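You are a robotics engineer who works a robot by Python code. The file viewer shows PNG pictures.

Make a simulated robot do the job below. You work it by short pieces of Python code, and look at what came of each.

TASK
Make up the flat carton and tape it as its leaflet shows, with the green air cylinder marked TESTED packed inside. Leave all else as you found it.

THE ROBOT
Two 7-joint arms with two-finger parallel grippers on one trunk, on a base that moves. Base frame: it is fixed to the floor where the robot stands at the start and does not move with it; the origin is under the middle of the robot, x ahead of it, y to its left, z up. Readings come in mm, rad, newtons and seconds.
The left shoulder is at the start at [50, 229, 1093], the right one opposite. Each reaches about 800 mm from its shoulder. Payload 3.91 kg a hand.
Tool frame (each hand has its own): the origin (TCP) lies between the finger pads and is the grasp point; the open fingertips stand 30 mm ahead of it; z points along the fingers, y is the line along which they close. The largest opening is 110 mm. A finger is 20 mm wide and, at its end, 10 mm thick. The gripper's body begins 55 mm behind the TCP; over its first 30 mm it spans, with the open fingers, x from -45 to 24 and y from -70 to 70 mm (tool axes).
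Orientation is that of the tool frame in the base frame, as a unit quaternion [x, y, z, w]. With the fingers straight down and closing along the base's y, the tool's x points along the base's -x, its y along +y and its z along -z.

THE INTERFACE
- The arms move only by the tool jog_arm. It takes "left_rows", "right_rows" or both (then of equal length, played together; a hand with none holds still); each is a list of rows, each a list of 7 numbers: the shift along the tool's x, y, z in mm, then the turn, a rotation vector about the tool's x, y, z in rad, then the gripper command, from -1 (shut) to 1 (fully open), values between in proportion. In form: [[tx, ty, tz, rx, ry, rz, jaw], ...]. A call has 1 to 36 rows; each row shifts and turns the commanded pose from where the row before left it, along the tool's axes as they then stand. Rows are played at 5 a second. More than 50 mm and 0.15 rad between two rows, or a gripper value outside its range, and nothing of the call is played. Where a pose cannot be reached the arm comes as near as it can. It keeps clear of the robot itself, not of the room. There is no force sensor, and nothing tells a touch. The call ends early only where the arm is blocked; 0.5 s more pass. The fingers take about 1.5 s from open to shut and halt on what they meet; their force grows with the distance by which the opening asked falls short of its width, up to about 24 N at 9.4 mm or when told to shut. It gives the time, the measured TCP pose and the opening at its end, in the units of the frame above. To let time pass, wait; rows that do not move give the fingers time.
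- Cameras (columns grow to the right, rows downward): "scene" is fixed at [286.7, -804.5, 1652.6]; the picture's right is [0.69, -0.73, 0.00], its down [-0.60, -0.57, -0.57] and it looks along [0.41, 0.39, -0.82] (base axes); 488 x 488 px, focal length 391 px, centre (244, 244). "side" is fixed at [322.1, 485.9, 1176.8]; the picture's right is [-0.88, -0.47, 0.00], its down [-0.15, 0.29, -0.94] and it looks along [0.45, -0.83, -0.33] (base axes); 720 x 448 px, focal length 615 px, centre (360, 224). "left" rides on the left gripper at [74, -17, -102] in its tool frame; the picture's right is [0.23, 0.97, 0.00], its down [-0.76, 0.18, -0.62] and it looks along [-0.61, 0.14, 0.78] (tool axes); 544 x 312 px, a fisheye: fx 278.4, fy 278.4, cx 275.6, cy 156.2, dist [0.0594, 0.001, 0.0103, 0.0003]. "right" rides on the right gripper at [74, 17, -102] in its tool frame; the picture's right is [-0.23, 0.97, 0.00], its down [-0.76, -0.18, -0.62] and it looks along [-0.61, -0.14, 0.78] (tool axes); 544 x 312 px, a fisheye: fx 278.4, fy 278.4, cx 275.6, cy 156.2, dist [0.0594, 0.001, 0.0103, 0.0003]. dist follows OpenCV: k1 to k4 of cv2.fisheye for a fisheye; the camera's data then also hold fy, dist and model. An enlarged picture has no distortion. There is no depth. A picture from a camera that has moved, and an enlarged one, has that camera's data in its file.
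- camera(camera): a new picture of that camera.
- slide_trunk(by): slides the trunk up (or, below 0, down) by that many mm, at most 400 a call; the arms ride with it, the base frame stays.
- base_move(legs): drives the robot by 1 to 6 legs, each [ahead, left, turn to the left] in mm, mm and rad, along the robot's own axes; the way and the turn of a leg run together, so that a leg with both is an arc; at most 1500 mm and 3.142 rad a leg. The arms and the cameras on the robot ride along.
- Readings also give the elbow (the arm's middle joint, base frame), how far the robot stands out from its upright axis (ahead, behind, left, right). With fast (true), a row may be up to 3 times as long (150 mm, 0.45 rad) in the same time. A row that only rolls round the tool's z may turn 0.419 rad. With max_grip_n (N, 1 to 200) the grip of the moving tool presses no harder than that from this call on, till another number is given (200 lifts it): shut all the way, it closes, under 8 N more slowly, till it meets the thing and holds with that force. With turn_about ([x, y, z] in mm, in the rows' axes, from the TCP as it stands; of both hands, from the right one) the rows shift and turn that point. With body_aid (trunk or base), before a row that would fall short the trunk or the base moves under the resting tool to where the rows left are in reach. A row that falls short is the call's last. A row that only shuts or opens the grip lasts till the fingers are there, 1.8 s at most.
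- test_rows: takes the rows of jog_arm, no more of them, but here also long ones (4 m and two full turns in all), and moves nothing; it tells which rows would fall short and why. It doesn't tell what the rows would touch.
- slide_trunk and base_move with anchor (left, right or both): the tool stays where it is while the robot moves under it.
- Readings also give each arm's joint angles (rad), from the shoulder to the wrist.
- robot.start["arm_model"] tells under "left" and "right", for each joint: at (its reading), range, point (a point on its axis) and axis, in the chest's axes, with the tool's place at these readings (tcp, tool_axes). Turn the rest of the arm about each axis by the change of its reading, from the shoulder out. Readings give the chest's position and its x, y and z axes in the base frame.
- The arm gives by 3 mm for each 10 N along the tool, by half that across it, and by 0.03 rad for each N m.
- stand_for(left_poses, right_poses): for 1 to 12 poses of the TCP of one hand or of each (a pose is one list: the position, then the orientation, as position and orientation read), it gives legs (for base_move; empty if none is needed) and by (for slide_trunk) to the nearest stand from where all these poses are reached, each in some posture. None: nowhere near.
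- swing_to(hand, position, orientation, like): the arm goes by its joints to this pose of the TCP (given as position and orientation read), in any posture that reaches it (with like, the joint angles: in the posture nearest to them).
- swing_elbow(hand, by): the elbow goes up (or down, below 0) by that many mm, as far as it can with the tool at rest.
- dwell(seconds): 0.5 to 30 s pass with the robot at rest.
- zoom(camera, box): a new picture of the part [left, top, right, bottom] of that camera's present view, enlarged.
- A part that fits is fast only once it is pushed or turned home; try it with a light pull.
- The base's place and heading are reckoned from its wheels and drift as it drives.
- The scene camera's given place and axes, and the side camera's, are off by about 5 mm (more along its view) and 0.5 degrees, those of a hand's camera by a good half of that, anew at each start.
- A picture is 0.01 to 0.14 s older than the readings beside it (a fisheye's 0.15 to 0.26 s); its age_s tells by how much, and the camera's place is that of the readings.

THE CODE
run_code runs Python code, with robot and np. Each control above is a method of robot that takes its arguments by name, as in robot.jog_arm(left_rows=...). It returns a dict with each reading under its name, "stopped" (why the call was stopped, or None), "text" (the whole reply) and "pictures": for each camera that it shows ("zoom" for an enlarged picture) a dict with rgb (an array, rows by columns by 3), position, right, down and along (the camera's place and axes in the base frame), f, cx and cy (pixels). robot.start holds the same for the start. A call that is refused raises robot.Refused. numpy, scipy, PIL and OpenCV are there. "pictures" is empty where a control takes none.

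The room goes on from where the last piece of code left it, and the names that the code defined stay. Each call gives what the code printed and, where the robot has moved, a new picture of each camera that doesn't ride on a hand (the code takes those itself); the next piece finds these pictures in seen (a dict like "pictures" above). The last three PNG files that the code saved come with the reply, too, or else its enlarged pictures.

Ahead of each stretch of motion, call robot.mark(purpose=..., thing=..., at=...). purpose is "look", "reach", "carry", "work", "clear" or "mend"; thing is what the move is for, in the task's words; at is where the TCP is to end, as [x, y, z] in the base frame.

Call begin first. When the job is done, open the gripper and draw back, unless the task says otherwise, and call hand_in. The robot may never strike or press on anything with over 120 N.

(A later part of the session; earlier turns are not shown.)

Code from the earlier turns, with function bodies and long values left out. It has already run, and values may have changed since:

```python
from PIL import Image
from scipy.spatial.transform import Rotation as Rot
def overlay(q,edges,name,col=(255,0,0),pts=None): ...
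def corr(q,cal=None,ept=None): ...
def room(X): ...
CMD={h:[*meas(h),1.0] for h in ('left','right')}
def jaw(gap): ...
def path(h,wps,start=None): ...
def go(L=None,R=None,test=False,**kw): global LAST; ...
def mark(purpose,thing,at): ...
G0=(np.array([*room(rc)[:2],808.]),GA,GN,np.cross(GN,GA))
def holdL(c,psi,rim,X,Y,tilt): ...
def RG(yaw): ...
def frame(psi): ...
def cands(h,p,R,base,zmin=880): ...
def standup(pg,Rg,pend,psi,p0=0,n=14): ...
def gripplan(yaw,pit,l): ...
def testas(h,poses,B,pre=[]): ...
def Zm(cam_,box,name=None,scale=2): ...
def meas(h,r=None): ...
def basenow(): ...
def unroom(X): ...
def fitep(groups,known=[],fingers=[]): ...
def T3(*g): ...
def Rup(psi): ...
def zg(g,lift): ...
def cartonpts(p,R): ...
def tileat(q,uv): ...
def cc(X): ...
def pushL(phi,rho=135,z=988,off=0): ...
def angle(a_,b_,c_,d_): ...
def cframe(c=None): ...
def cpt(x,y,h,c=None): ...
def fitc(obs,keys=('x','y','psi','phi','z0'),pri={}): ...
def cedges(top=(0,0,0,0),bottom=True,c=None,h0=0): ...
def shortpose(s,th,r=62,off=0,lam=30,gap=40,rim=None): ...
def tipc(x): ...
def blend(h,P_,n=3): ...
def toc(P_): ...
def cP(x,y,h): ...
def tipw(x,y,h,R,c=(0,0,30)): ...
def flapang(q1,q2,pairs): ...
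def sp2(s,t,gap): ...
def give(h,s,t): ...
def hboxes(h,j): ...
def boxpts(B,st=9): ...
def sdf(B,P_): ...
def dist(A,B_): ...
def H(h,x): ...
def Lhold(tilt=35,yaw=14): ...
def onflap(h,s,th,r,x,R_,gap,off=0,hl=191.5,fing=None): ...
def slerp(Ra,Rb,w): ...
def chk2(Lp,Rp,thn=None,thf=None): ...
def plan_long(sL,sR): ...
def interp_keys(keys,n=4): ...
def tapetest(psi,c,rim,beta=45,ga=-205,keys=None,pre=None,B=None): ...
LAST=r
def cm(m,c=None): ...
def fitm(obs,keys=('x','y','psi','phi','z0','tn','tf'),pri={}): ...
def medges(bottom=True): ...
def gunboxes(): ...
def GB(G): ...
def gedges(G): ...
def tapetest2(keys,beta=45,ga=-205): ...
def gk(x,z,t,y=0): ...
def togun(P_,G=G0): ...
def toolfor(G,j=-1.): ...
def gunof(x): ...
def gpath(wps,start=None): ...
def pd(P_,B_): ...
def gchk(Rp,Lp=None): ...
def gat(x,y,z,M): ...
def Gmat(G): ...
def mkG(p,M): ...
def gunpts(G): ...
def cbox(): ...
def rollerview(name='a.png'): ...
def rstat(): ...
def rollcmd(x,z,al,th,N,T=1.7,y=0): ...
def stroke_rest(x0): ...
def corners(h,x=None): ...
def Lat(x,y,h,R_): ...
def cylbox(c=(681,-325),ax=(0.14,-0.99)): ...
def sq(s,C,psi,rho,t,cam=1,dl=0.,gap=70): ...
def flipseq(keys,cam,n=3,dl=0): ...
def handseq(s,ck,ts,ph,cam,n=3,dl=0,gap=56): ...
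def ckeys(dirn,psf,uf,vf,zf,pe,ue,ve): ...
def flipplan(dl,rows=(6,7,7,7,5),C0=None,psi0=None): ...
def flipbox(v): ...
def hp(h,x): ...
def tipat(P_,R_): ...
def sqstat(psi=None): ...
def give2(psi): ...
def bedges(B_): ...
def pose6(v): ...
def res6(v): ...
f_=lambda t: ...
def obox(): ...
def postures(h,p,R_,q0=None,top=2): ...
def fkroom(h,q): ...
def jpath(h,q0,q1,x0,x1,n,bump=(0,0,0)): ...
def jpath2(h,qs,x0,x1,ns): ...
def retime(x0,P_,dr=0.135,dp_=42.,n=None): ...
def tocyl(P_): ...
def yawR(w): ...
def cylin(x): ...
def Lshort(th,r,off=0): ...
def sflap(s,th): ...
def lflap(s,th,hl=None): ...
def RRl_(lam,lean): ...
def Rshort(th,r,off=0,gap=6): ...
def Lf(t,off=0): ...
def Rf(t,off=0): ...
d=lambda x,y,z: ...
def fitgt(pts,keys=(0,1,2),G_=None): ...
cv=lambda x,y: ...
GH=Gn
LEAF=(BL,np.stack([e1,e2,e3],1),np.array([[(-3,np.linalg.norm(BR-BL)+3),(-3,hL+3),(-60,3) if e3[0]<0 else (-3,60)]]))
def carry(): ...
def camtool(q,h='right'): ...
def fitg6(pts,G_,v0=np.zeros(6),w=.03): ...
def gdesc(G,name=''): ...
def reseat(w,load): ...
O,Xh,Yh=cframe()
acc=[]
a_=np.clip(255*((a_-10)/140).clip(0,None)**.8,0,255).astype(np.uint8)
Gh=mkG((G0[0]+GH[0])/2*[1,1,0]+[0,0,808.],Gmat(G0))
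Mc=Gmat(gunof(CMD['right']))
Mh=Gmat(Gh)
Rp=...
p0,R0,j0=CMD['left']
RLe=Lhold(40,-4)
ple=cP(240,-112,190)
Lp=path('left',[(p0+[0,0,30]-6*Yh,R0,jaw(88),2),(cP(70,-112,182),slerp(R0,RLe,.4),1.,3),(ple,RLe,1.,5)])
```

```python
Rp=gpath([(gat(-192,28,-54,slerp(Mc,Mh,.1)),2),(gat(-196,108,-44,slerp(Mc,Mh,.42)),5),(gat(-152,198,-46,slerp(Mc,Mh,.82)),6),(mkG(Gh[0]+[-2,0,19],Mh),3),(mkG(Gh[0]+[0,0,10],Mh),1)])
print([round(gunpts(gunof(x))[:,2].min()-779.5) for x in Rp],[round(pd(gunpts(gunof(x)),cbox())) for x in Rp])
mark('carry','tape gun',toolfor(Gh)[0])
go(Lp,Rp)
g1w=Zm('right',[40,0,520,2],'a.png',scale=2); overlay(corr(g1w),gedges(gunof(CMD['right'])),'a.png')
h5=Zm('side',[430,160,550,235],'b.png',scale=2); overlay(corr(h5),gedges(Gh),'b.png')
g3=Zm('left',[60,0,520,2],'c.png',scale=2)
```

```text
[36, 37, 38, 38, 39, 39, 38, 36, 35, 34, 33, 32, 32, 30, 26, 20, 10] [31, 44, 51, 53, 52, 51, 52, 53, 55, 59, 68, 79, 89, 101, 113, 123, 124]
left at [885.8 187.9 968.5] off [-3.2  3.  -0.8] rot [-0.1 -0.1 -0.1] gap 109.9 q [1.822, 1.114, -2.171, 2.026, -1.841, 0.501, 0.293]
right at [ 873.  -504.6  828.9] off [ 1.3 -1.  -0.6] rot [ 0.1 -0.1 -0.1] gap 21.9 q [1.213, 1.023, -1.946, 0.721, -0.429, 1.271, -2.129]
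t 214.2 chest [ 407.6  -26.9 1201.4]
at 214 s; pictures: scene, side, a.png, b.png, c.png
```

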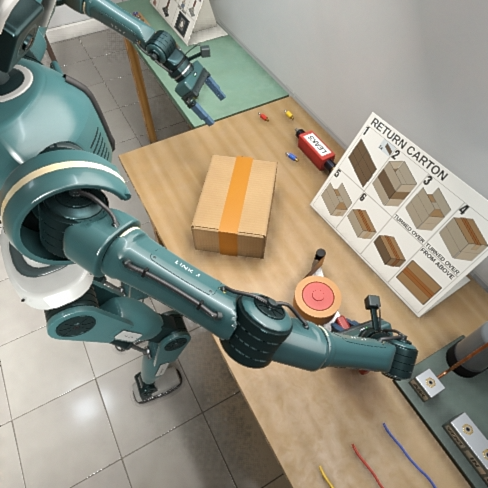

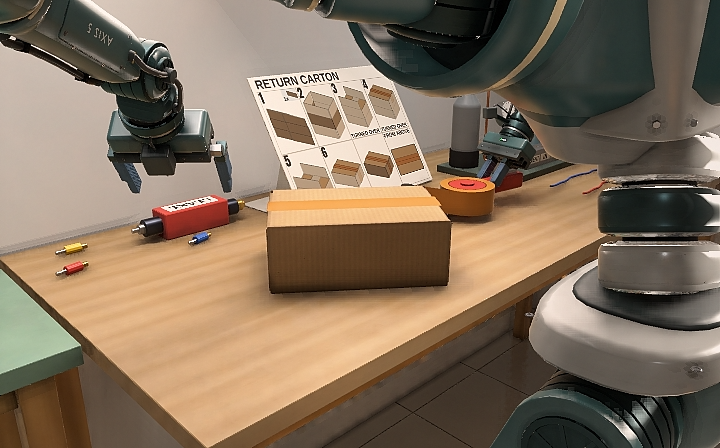

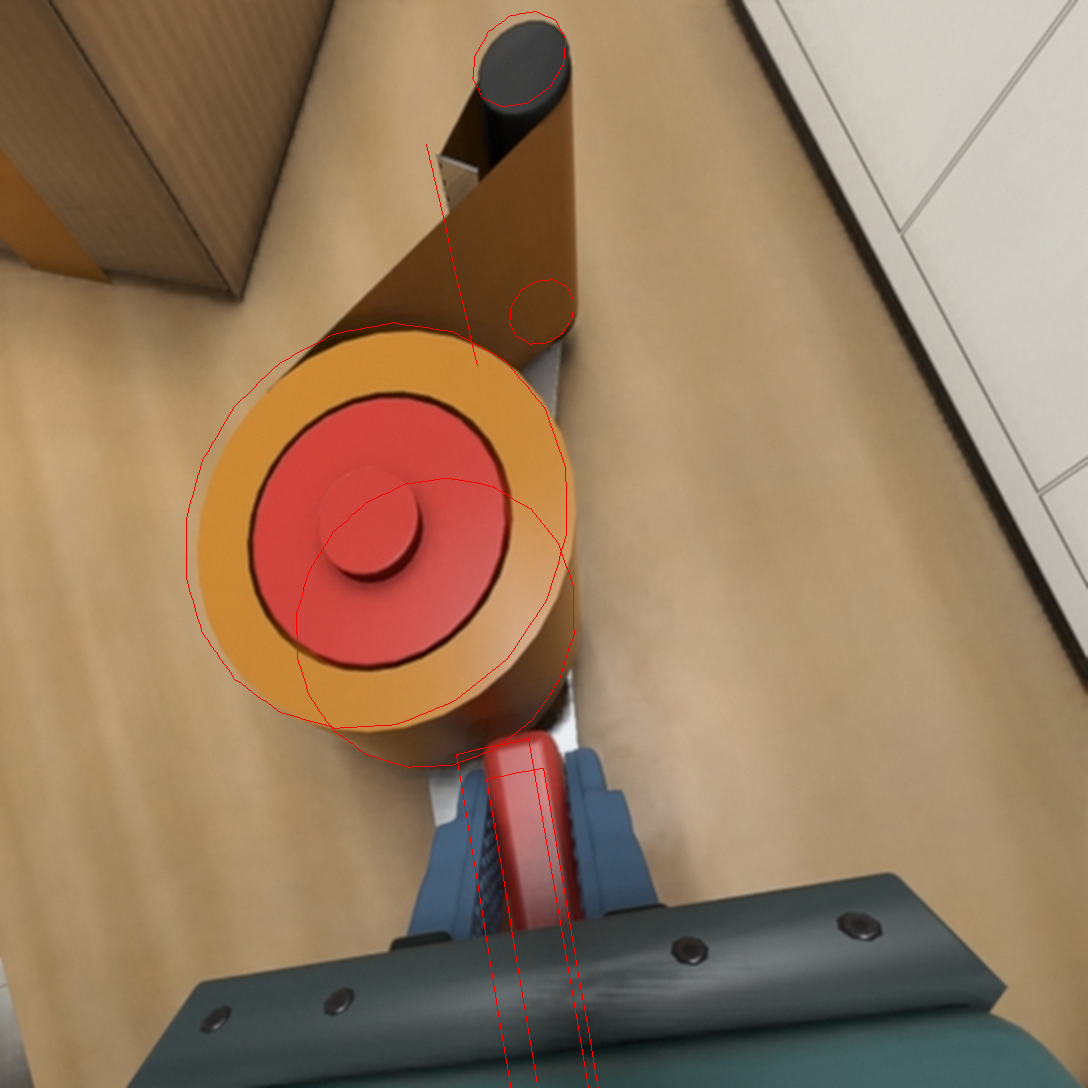

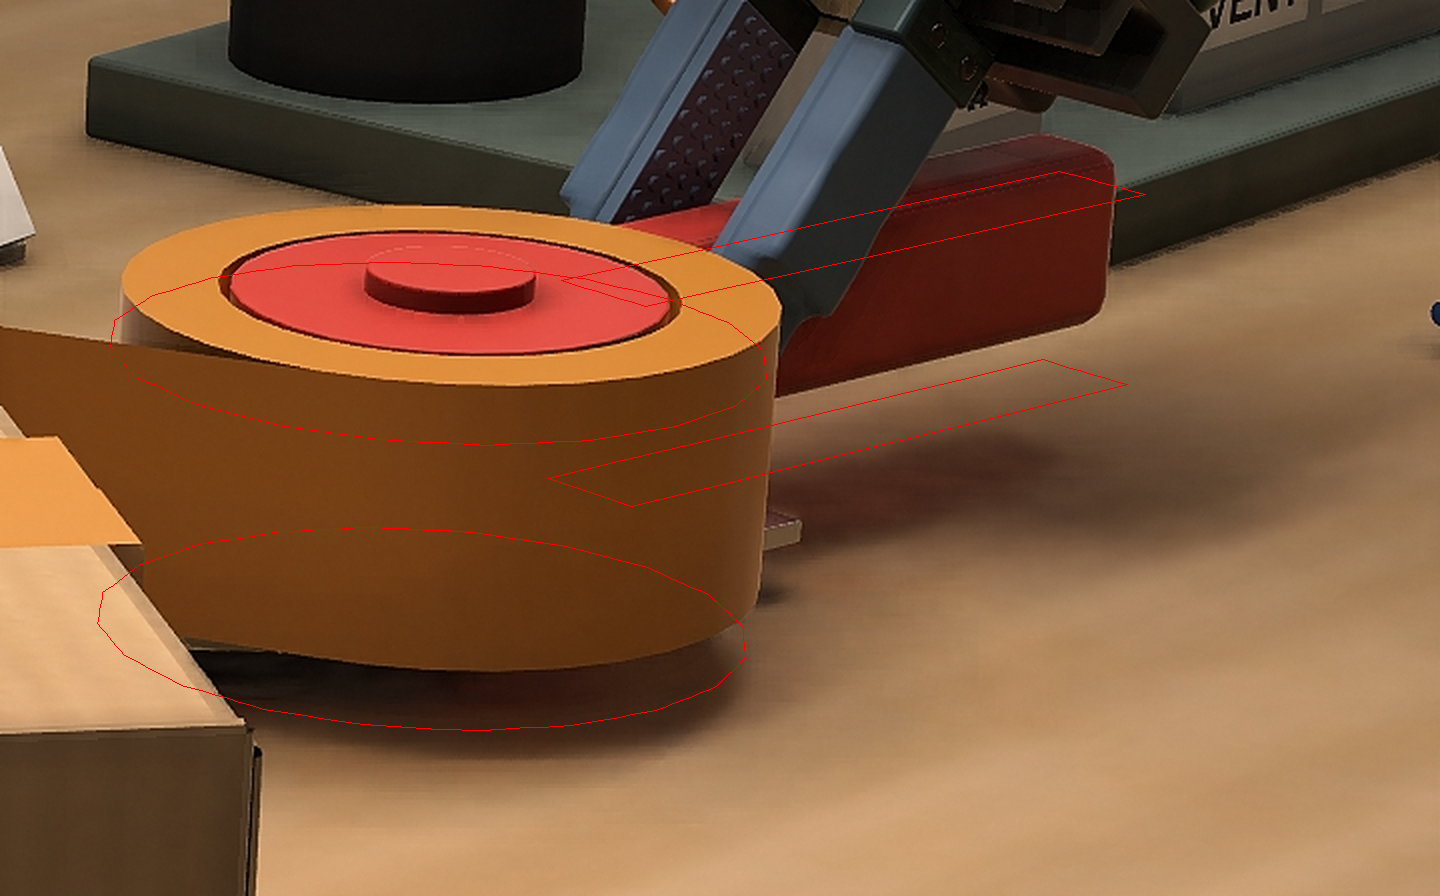

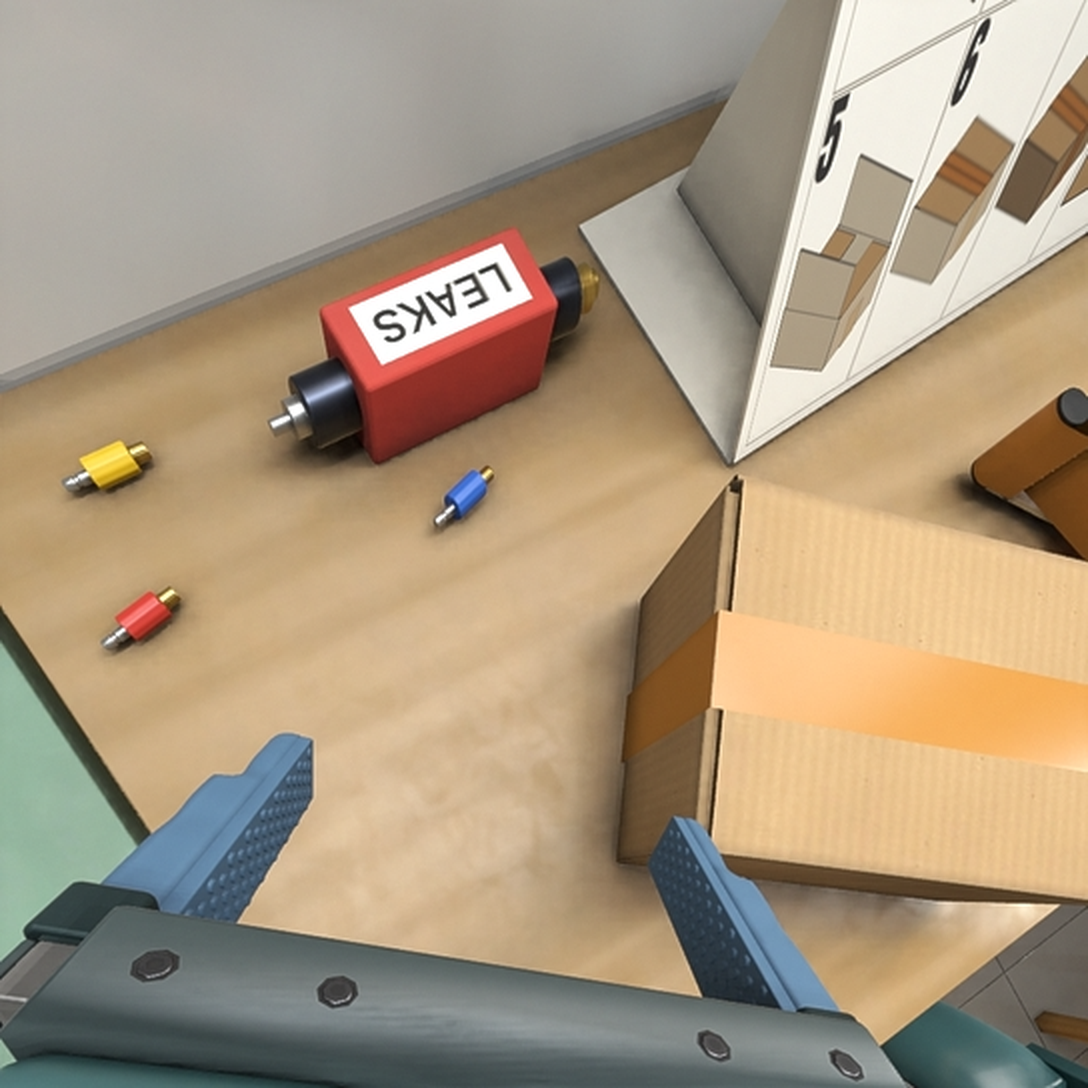

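```python
p0,R0,_=CMD['right']
Rp=path('right',[(p0-[0,0,9.7],R0,-1.,3)]); Rp+=[(Rp[-1][0],R0,jaw(52))]
mark('carry','tape gun',Rp[-1][0])
go(None,Rp)
h5=Zm('side',[430,160,550,235],'b.png',scale=2); overlay(corr(h5),gedges(Gh),'b.png')
g1w=Zm('right',[40,0,520,2],'a.png',scale=2); overlay(corr(g1w),gedges(Gh),'a.png')
```

```text
left at [885.8 187.9 968.5] off [-3.2  3.  -0.8] rot [-0.1 -0.1 -0.1] gap 109.9 q [1.822, 1.114, -2.171, 2.026, -1.841, 0.501, 0.295]
right at [ 874.6 -502.9  819.5] off [ 2.8  0.8 -0.3] rot [ 0.1 -0.1 -0.1] gap 51.9 q [1.178, 0.993, -1.934, 0.67, -0.414, 1.278, -2.152]
t 215.5 chest [ 407.3  -26.6 1201.4]
at 216 s; pictures: scene, side, b.png, a.png
```

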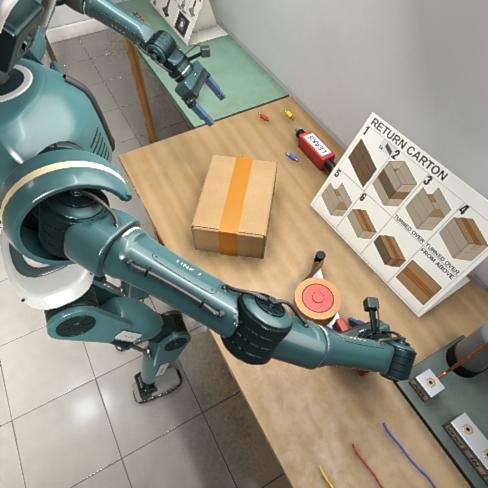

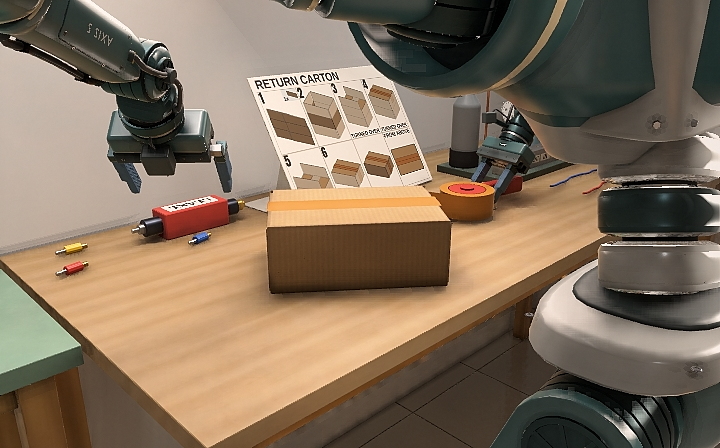

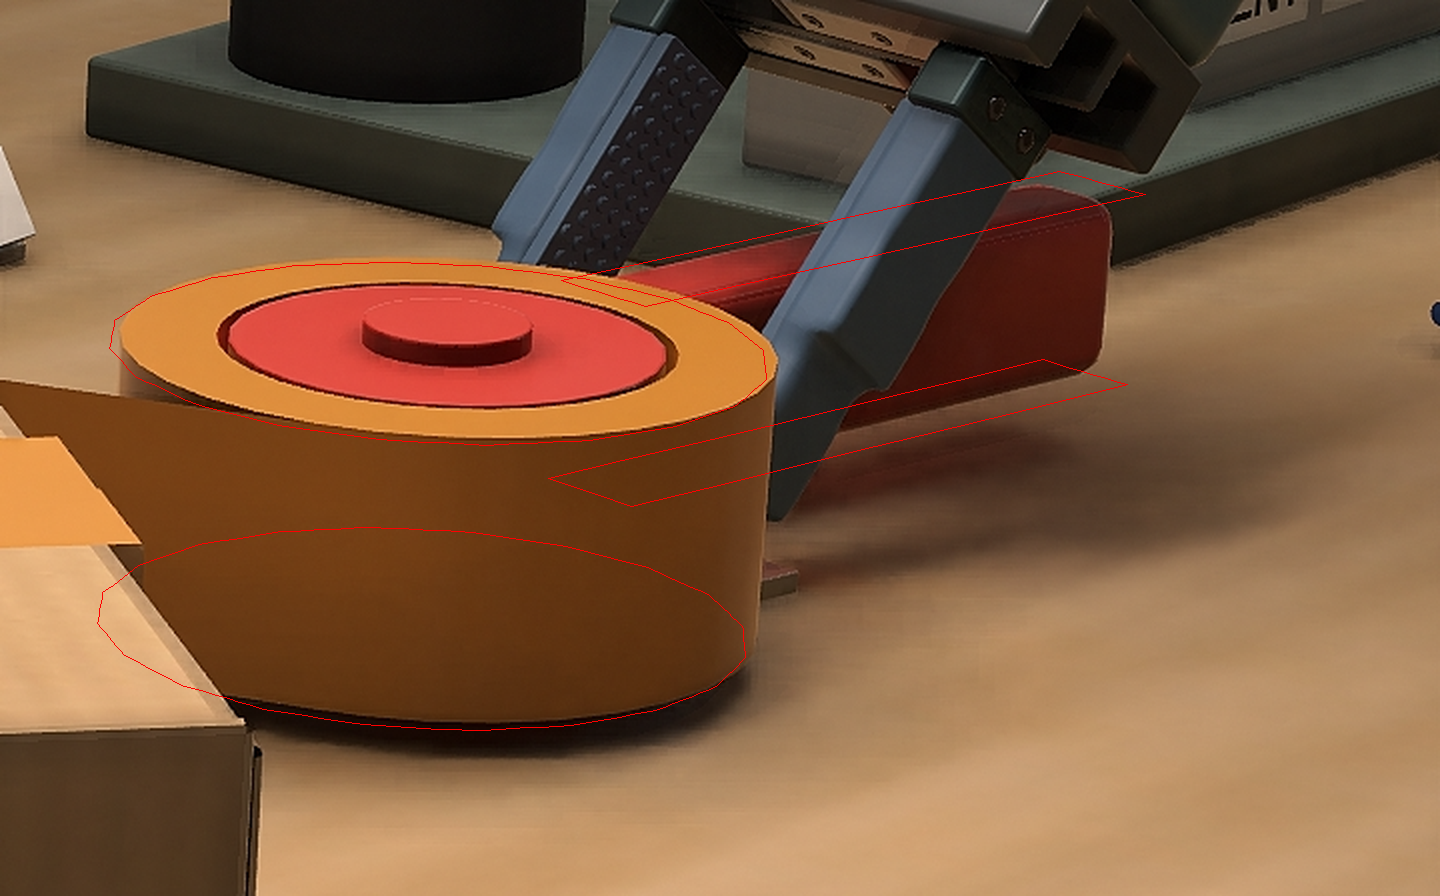

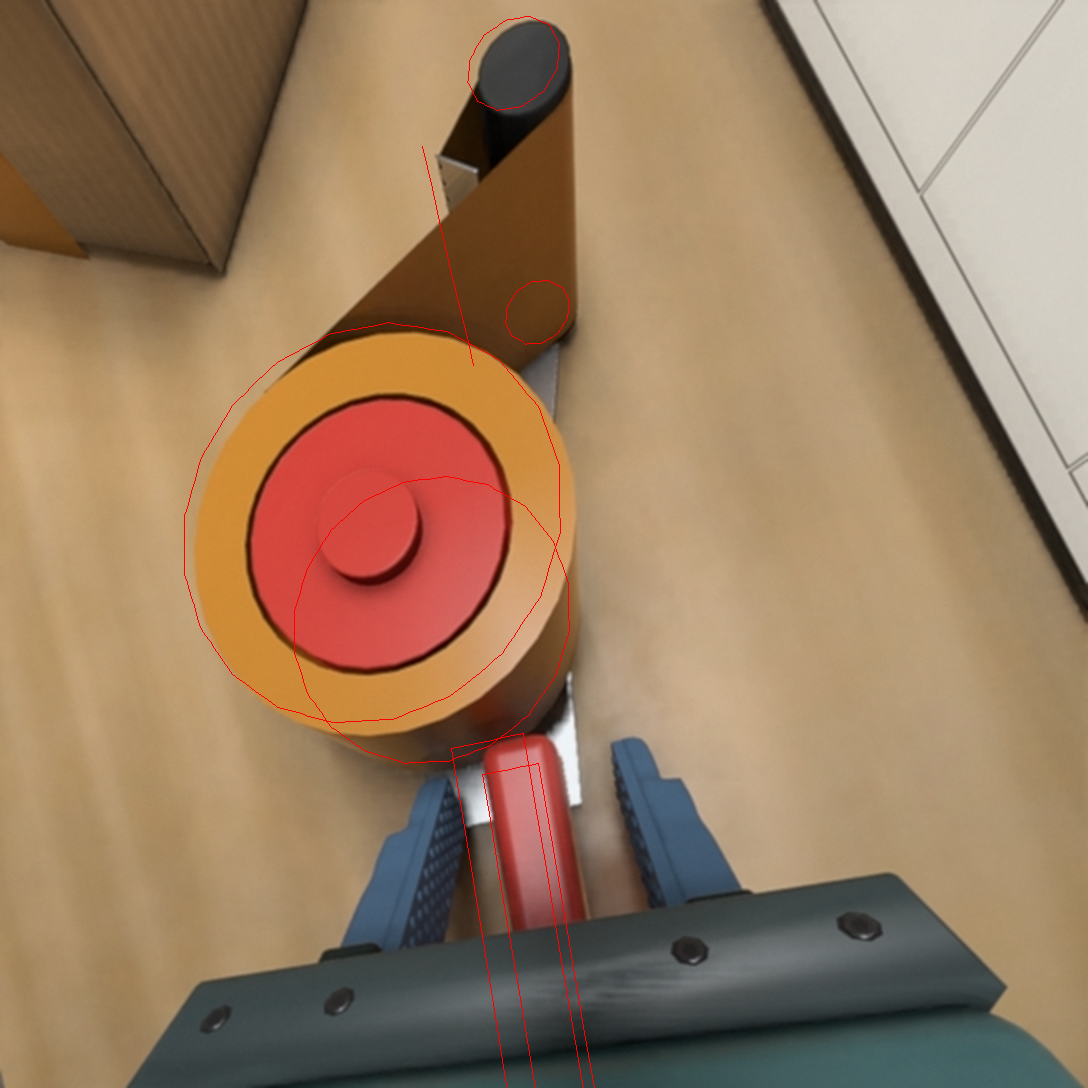

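```python
p0,R0,j0=CMD['right']
Rp=path('right',[(p0-30*R0[:,2]+[0,0,28],R0,jaw(56),2),(np.array([820,-525,945.]),R0,jaw(90),3),(np.array([770,-505,1000.]),R0,1.,3)])
r=go(None,Rp,test=True)
if 'every row' in r['text']:
    mark('clear','tape gun',Rp[-1][0]); go(None,Rp)
g2=Zm('scene',[175,145,300,270],'a.png',scale=2)
g3=Zm('left',[270,110,400,240],'b.png',scale=2)
st=robot.start['pictures']['scene']['rgb']; now=robot.camera(camera='scene')['pictures']['scene']['rgb']
Image.fromarray(np.hstack([st,now])).resize((1952,976),Image.LANCZOS).save('c.png')
```

```text
right_rows 8 max step 31.9 0.0
every row is in reach
left at [885.9 187.9 968.5] off [-3.1  3.1 -0.8] rot [-0.1 -0.1 -0.1] gap 109.9 q [1.824, 1.114, -2.171, 2.026, -1.838, 0.503, 0.293]
right at [ 772.5 -508.4  999.5] off [ 2.5 -3.4 -0.5] rot [0.1 0.1 0. ] gap 110.3 q [1.716, 1.63, -1.881, 1.487, -0.862, 1.433, -1.669]
t 217.6 chest [ 406.7  -26.4 1202.1]
at 218 s; pictures: scene, side, a.png, b.png, c.png
```

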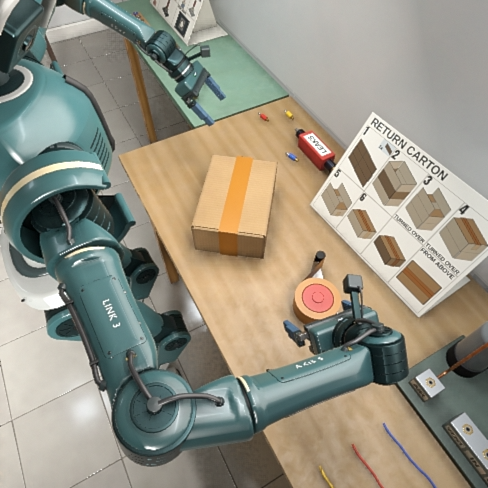

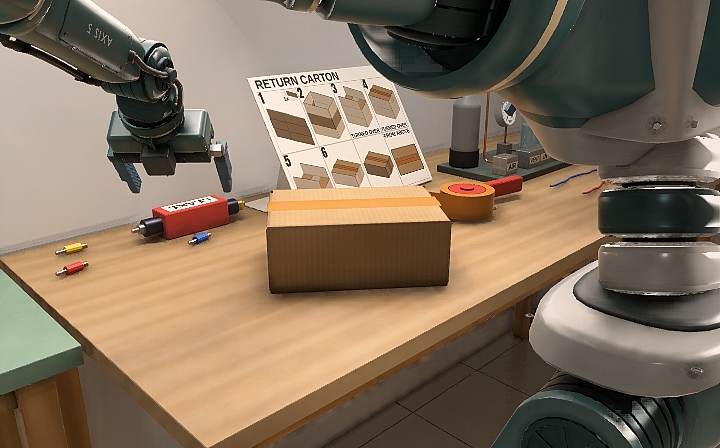

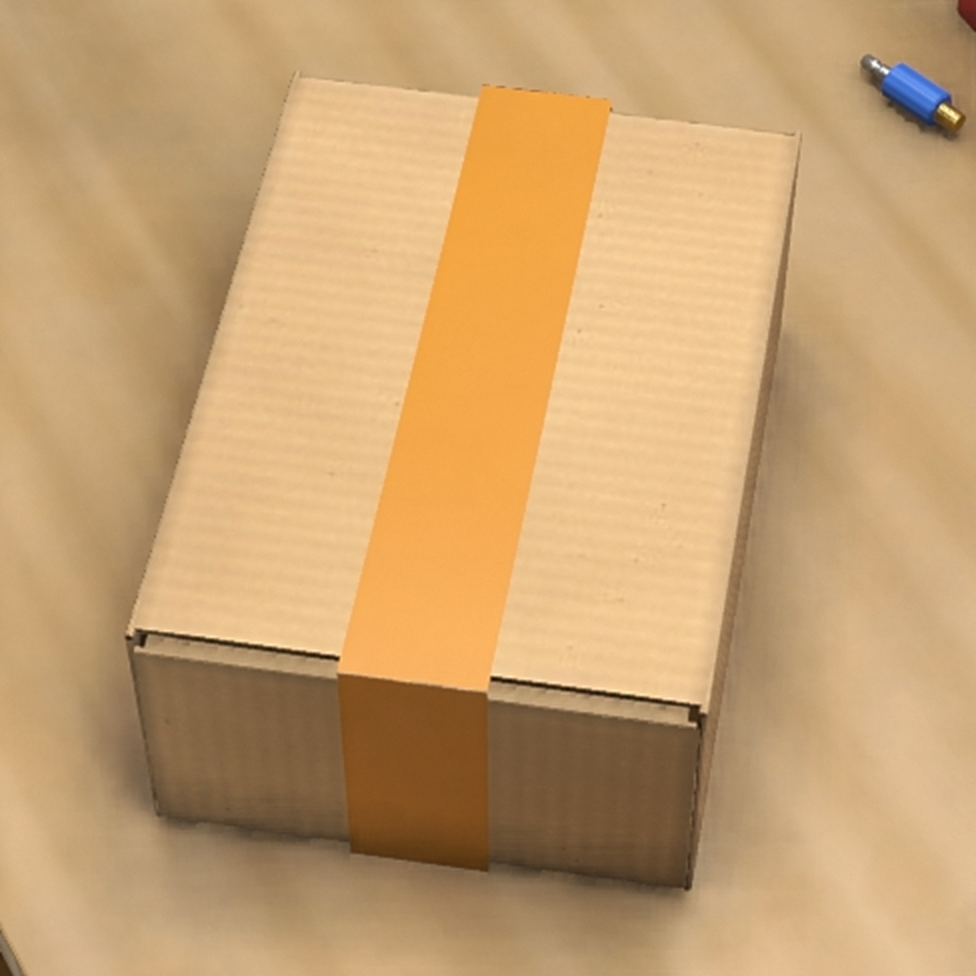

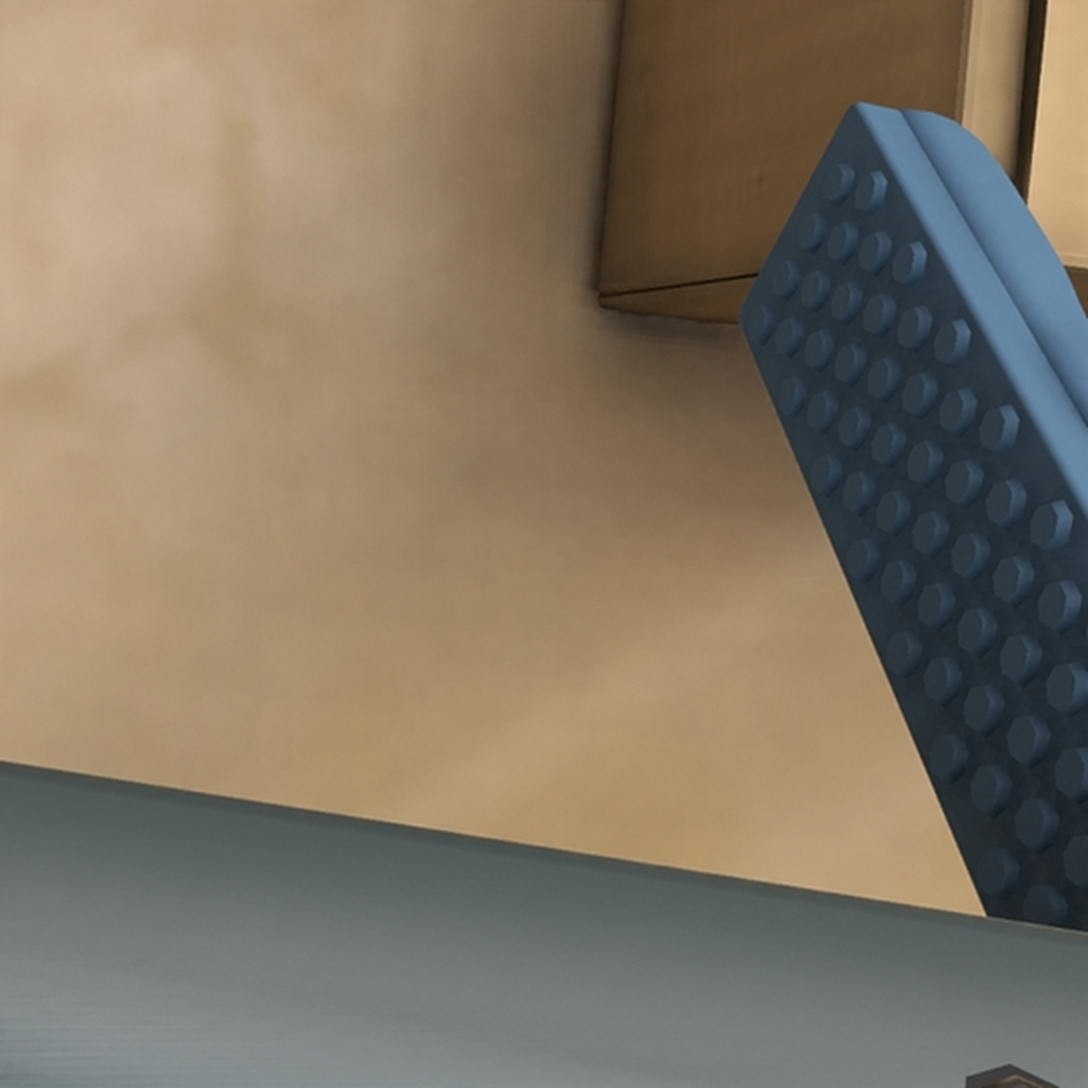

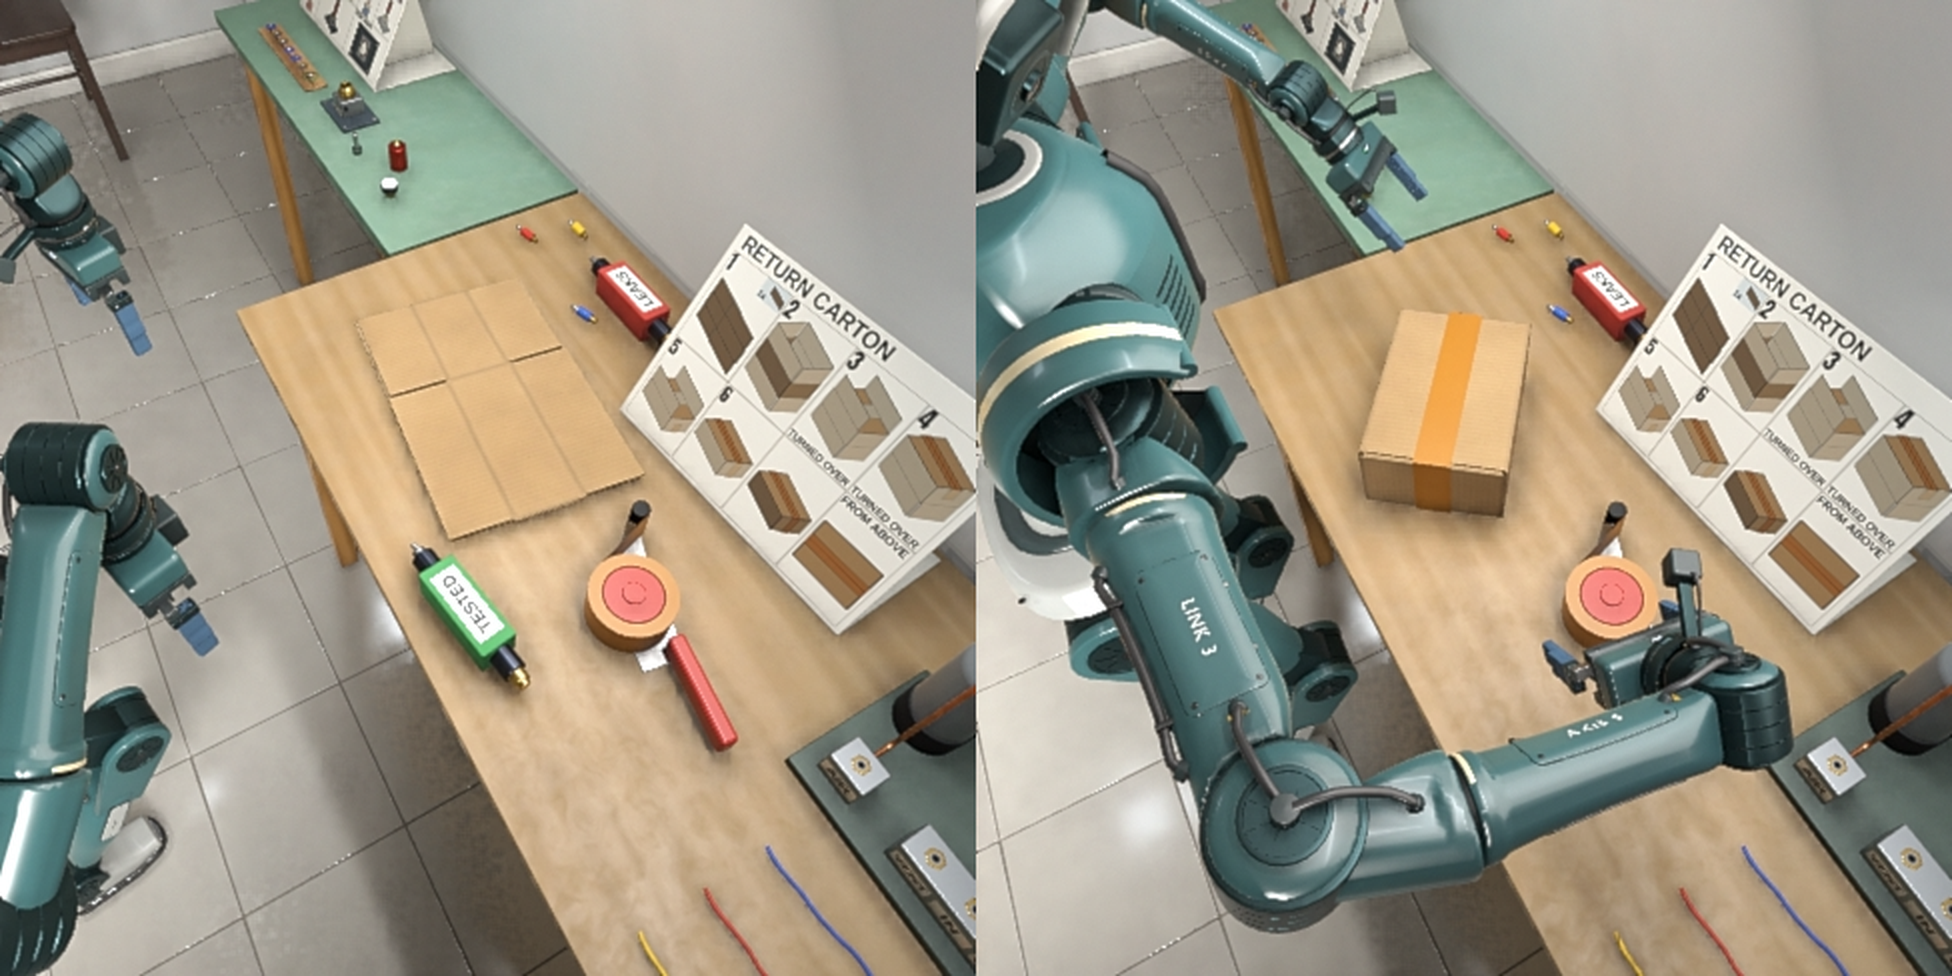

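```python
qa=robot.camera(camera='right')['pictures']['right']['rgb']; qb=robot.camera(camera='left')['pictures']['left']['rgb']
Image.fromarray(np.vstack([qa,qb])).resize((1088,1248),Image.LANCZOS).save('a.png')
print('lowest point of left hand above table',hp('left',CMD['left'])[:,2].min()-779.5,'elbow',room(np.array(LAST['left_elbow'])))
```

```text
lowest point of left hand above table 160.39079060956533 elbow [ 604.   473.1 1225.8]
at 218 s; pictures: a.png
```

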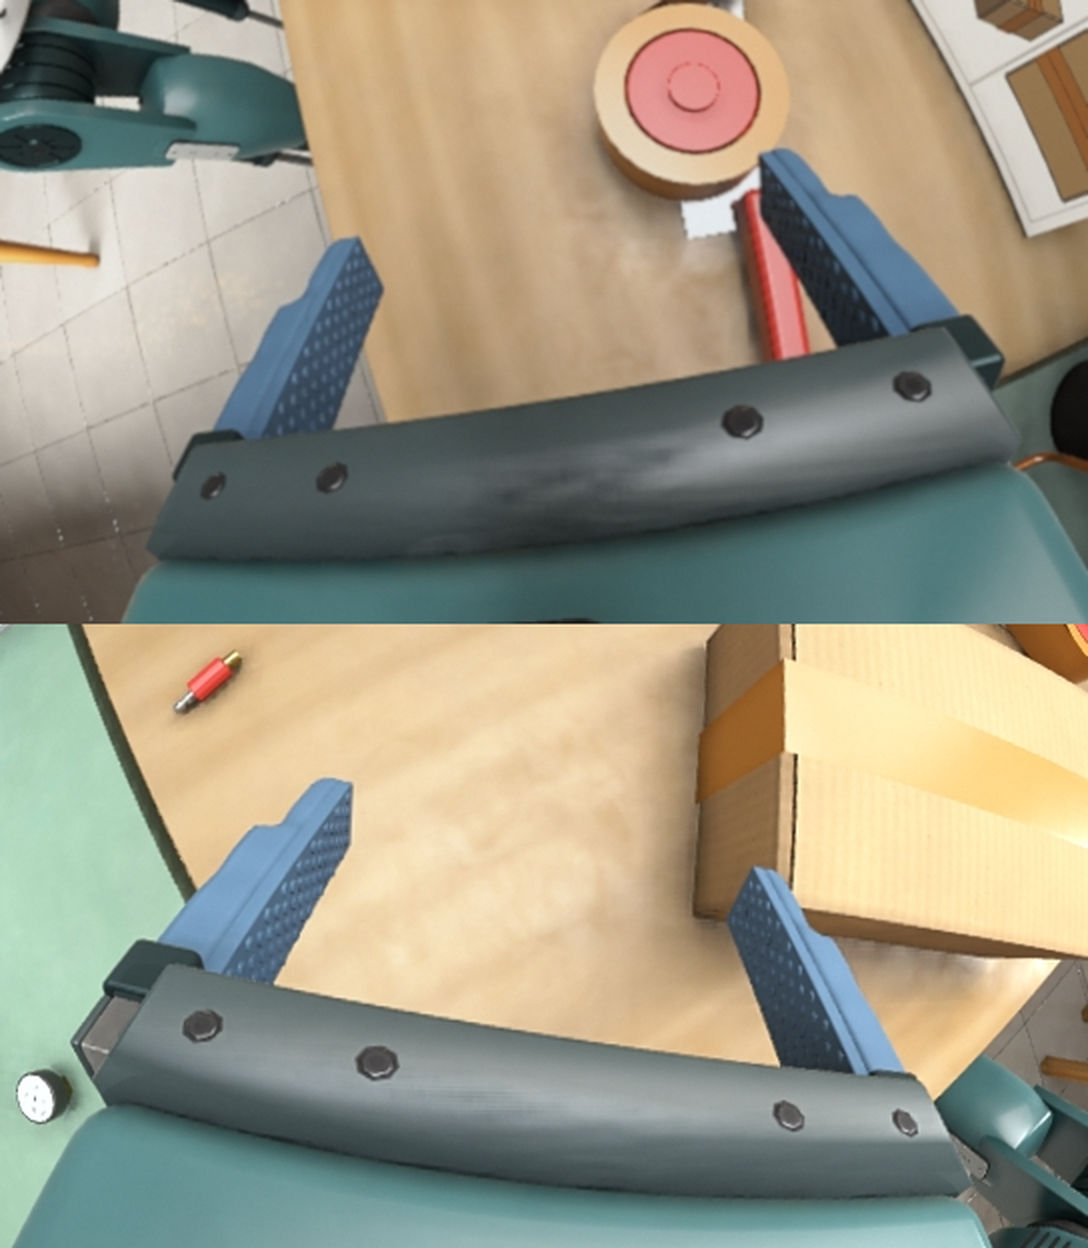

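Request:
hand_in()

```text
Handed in.
```

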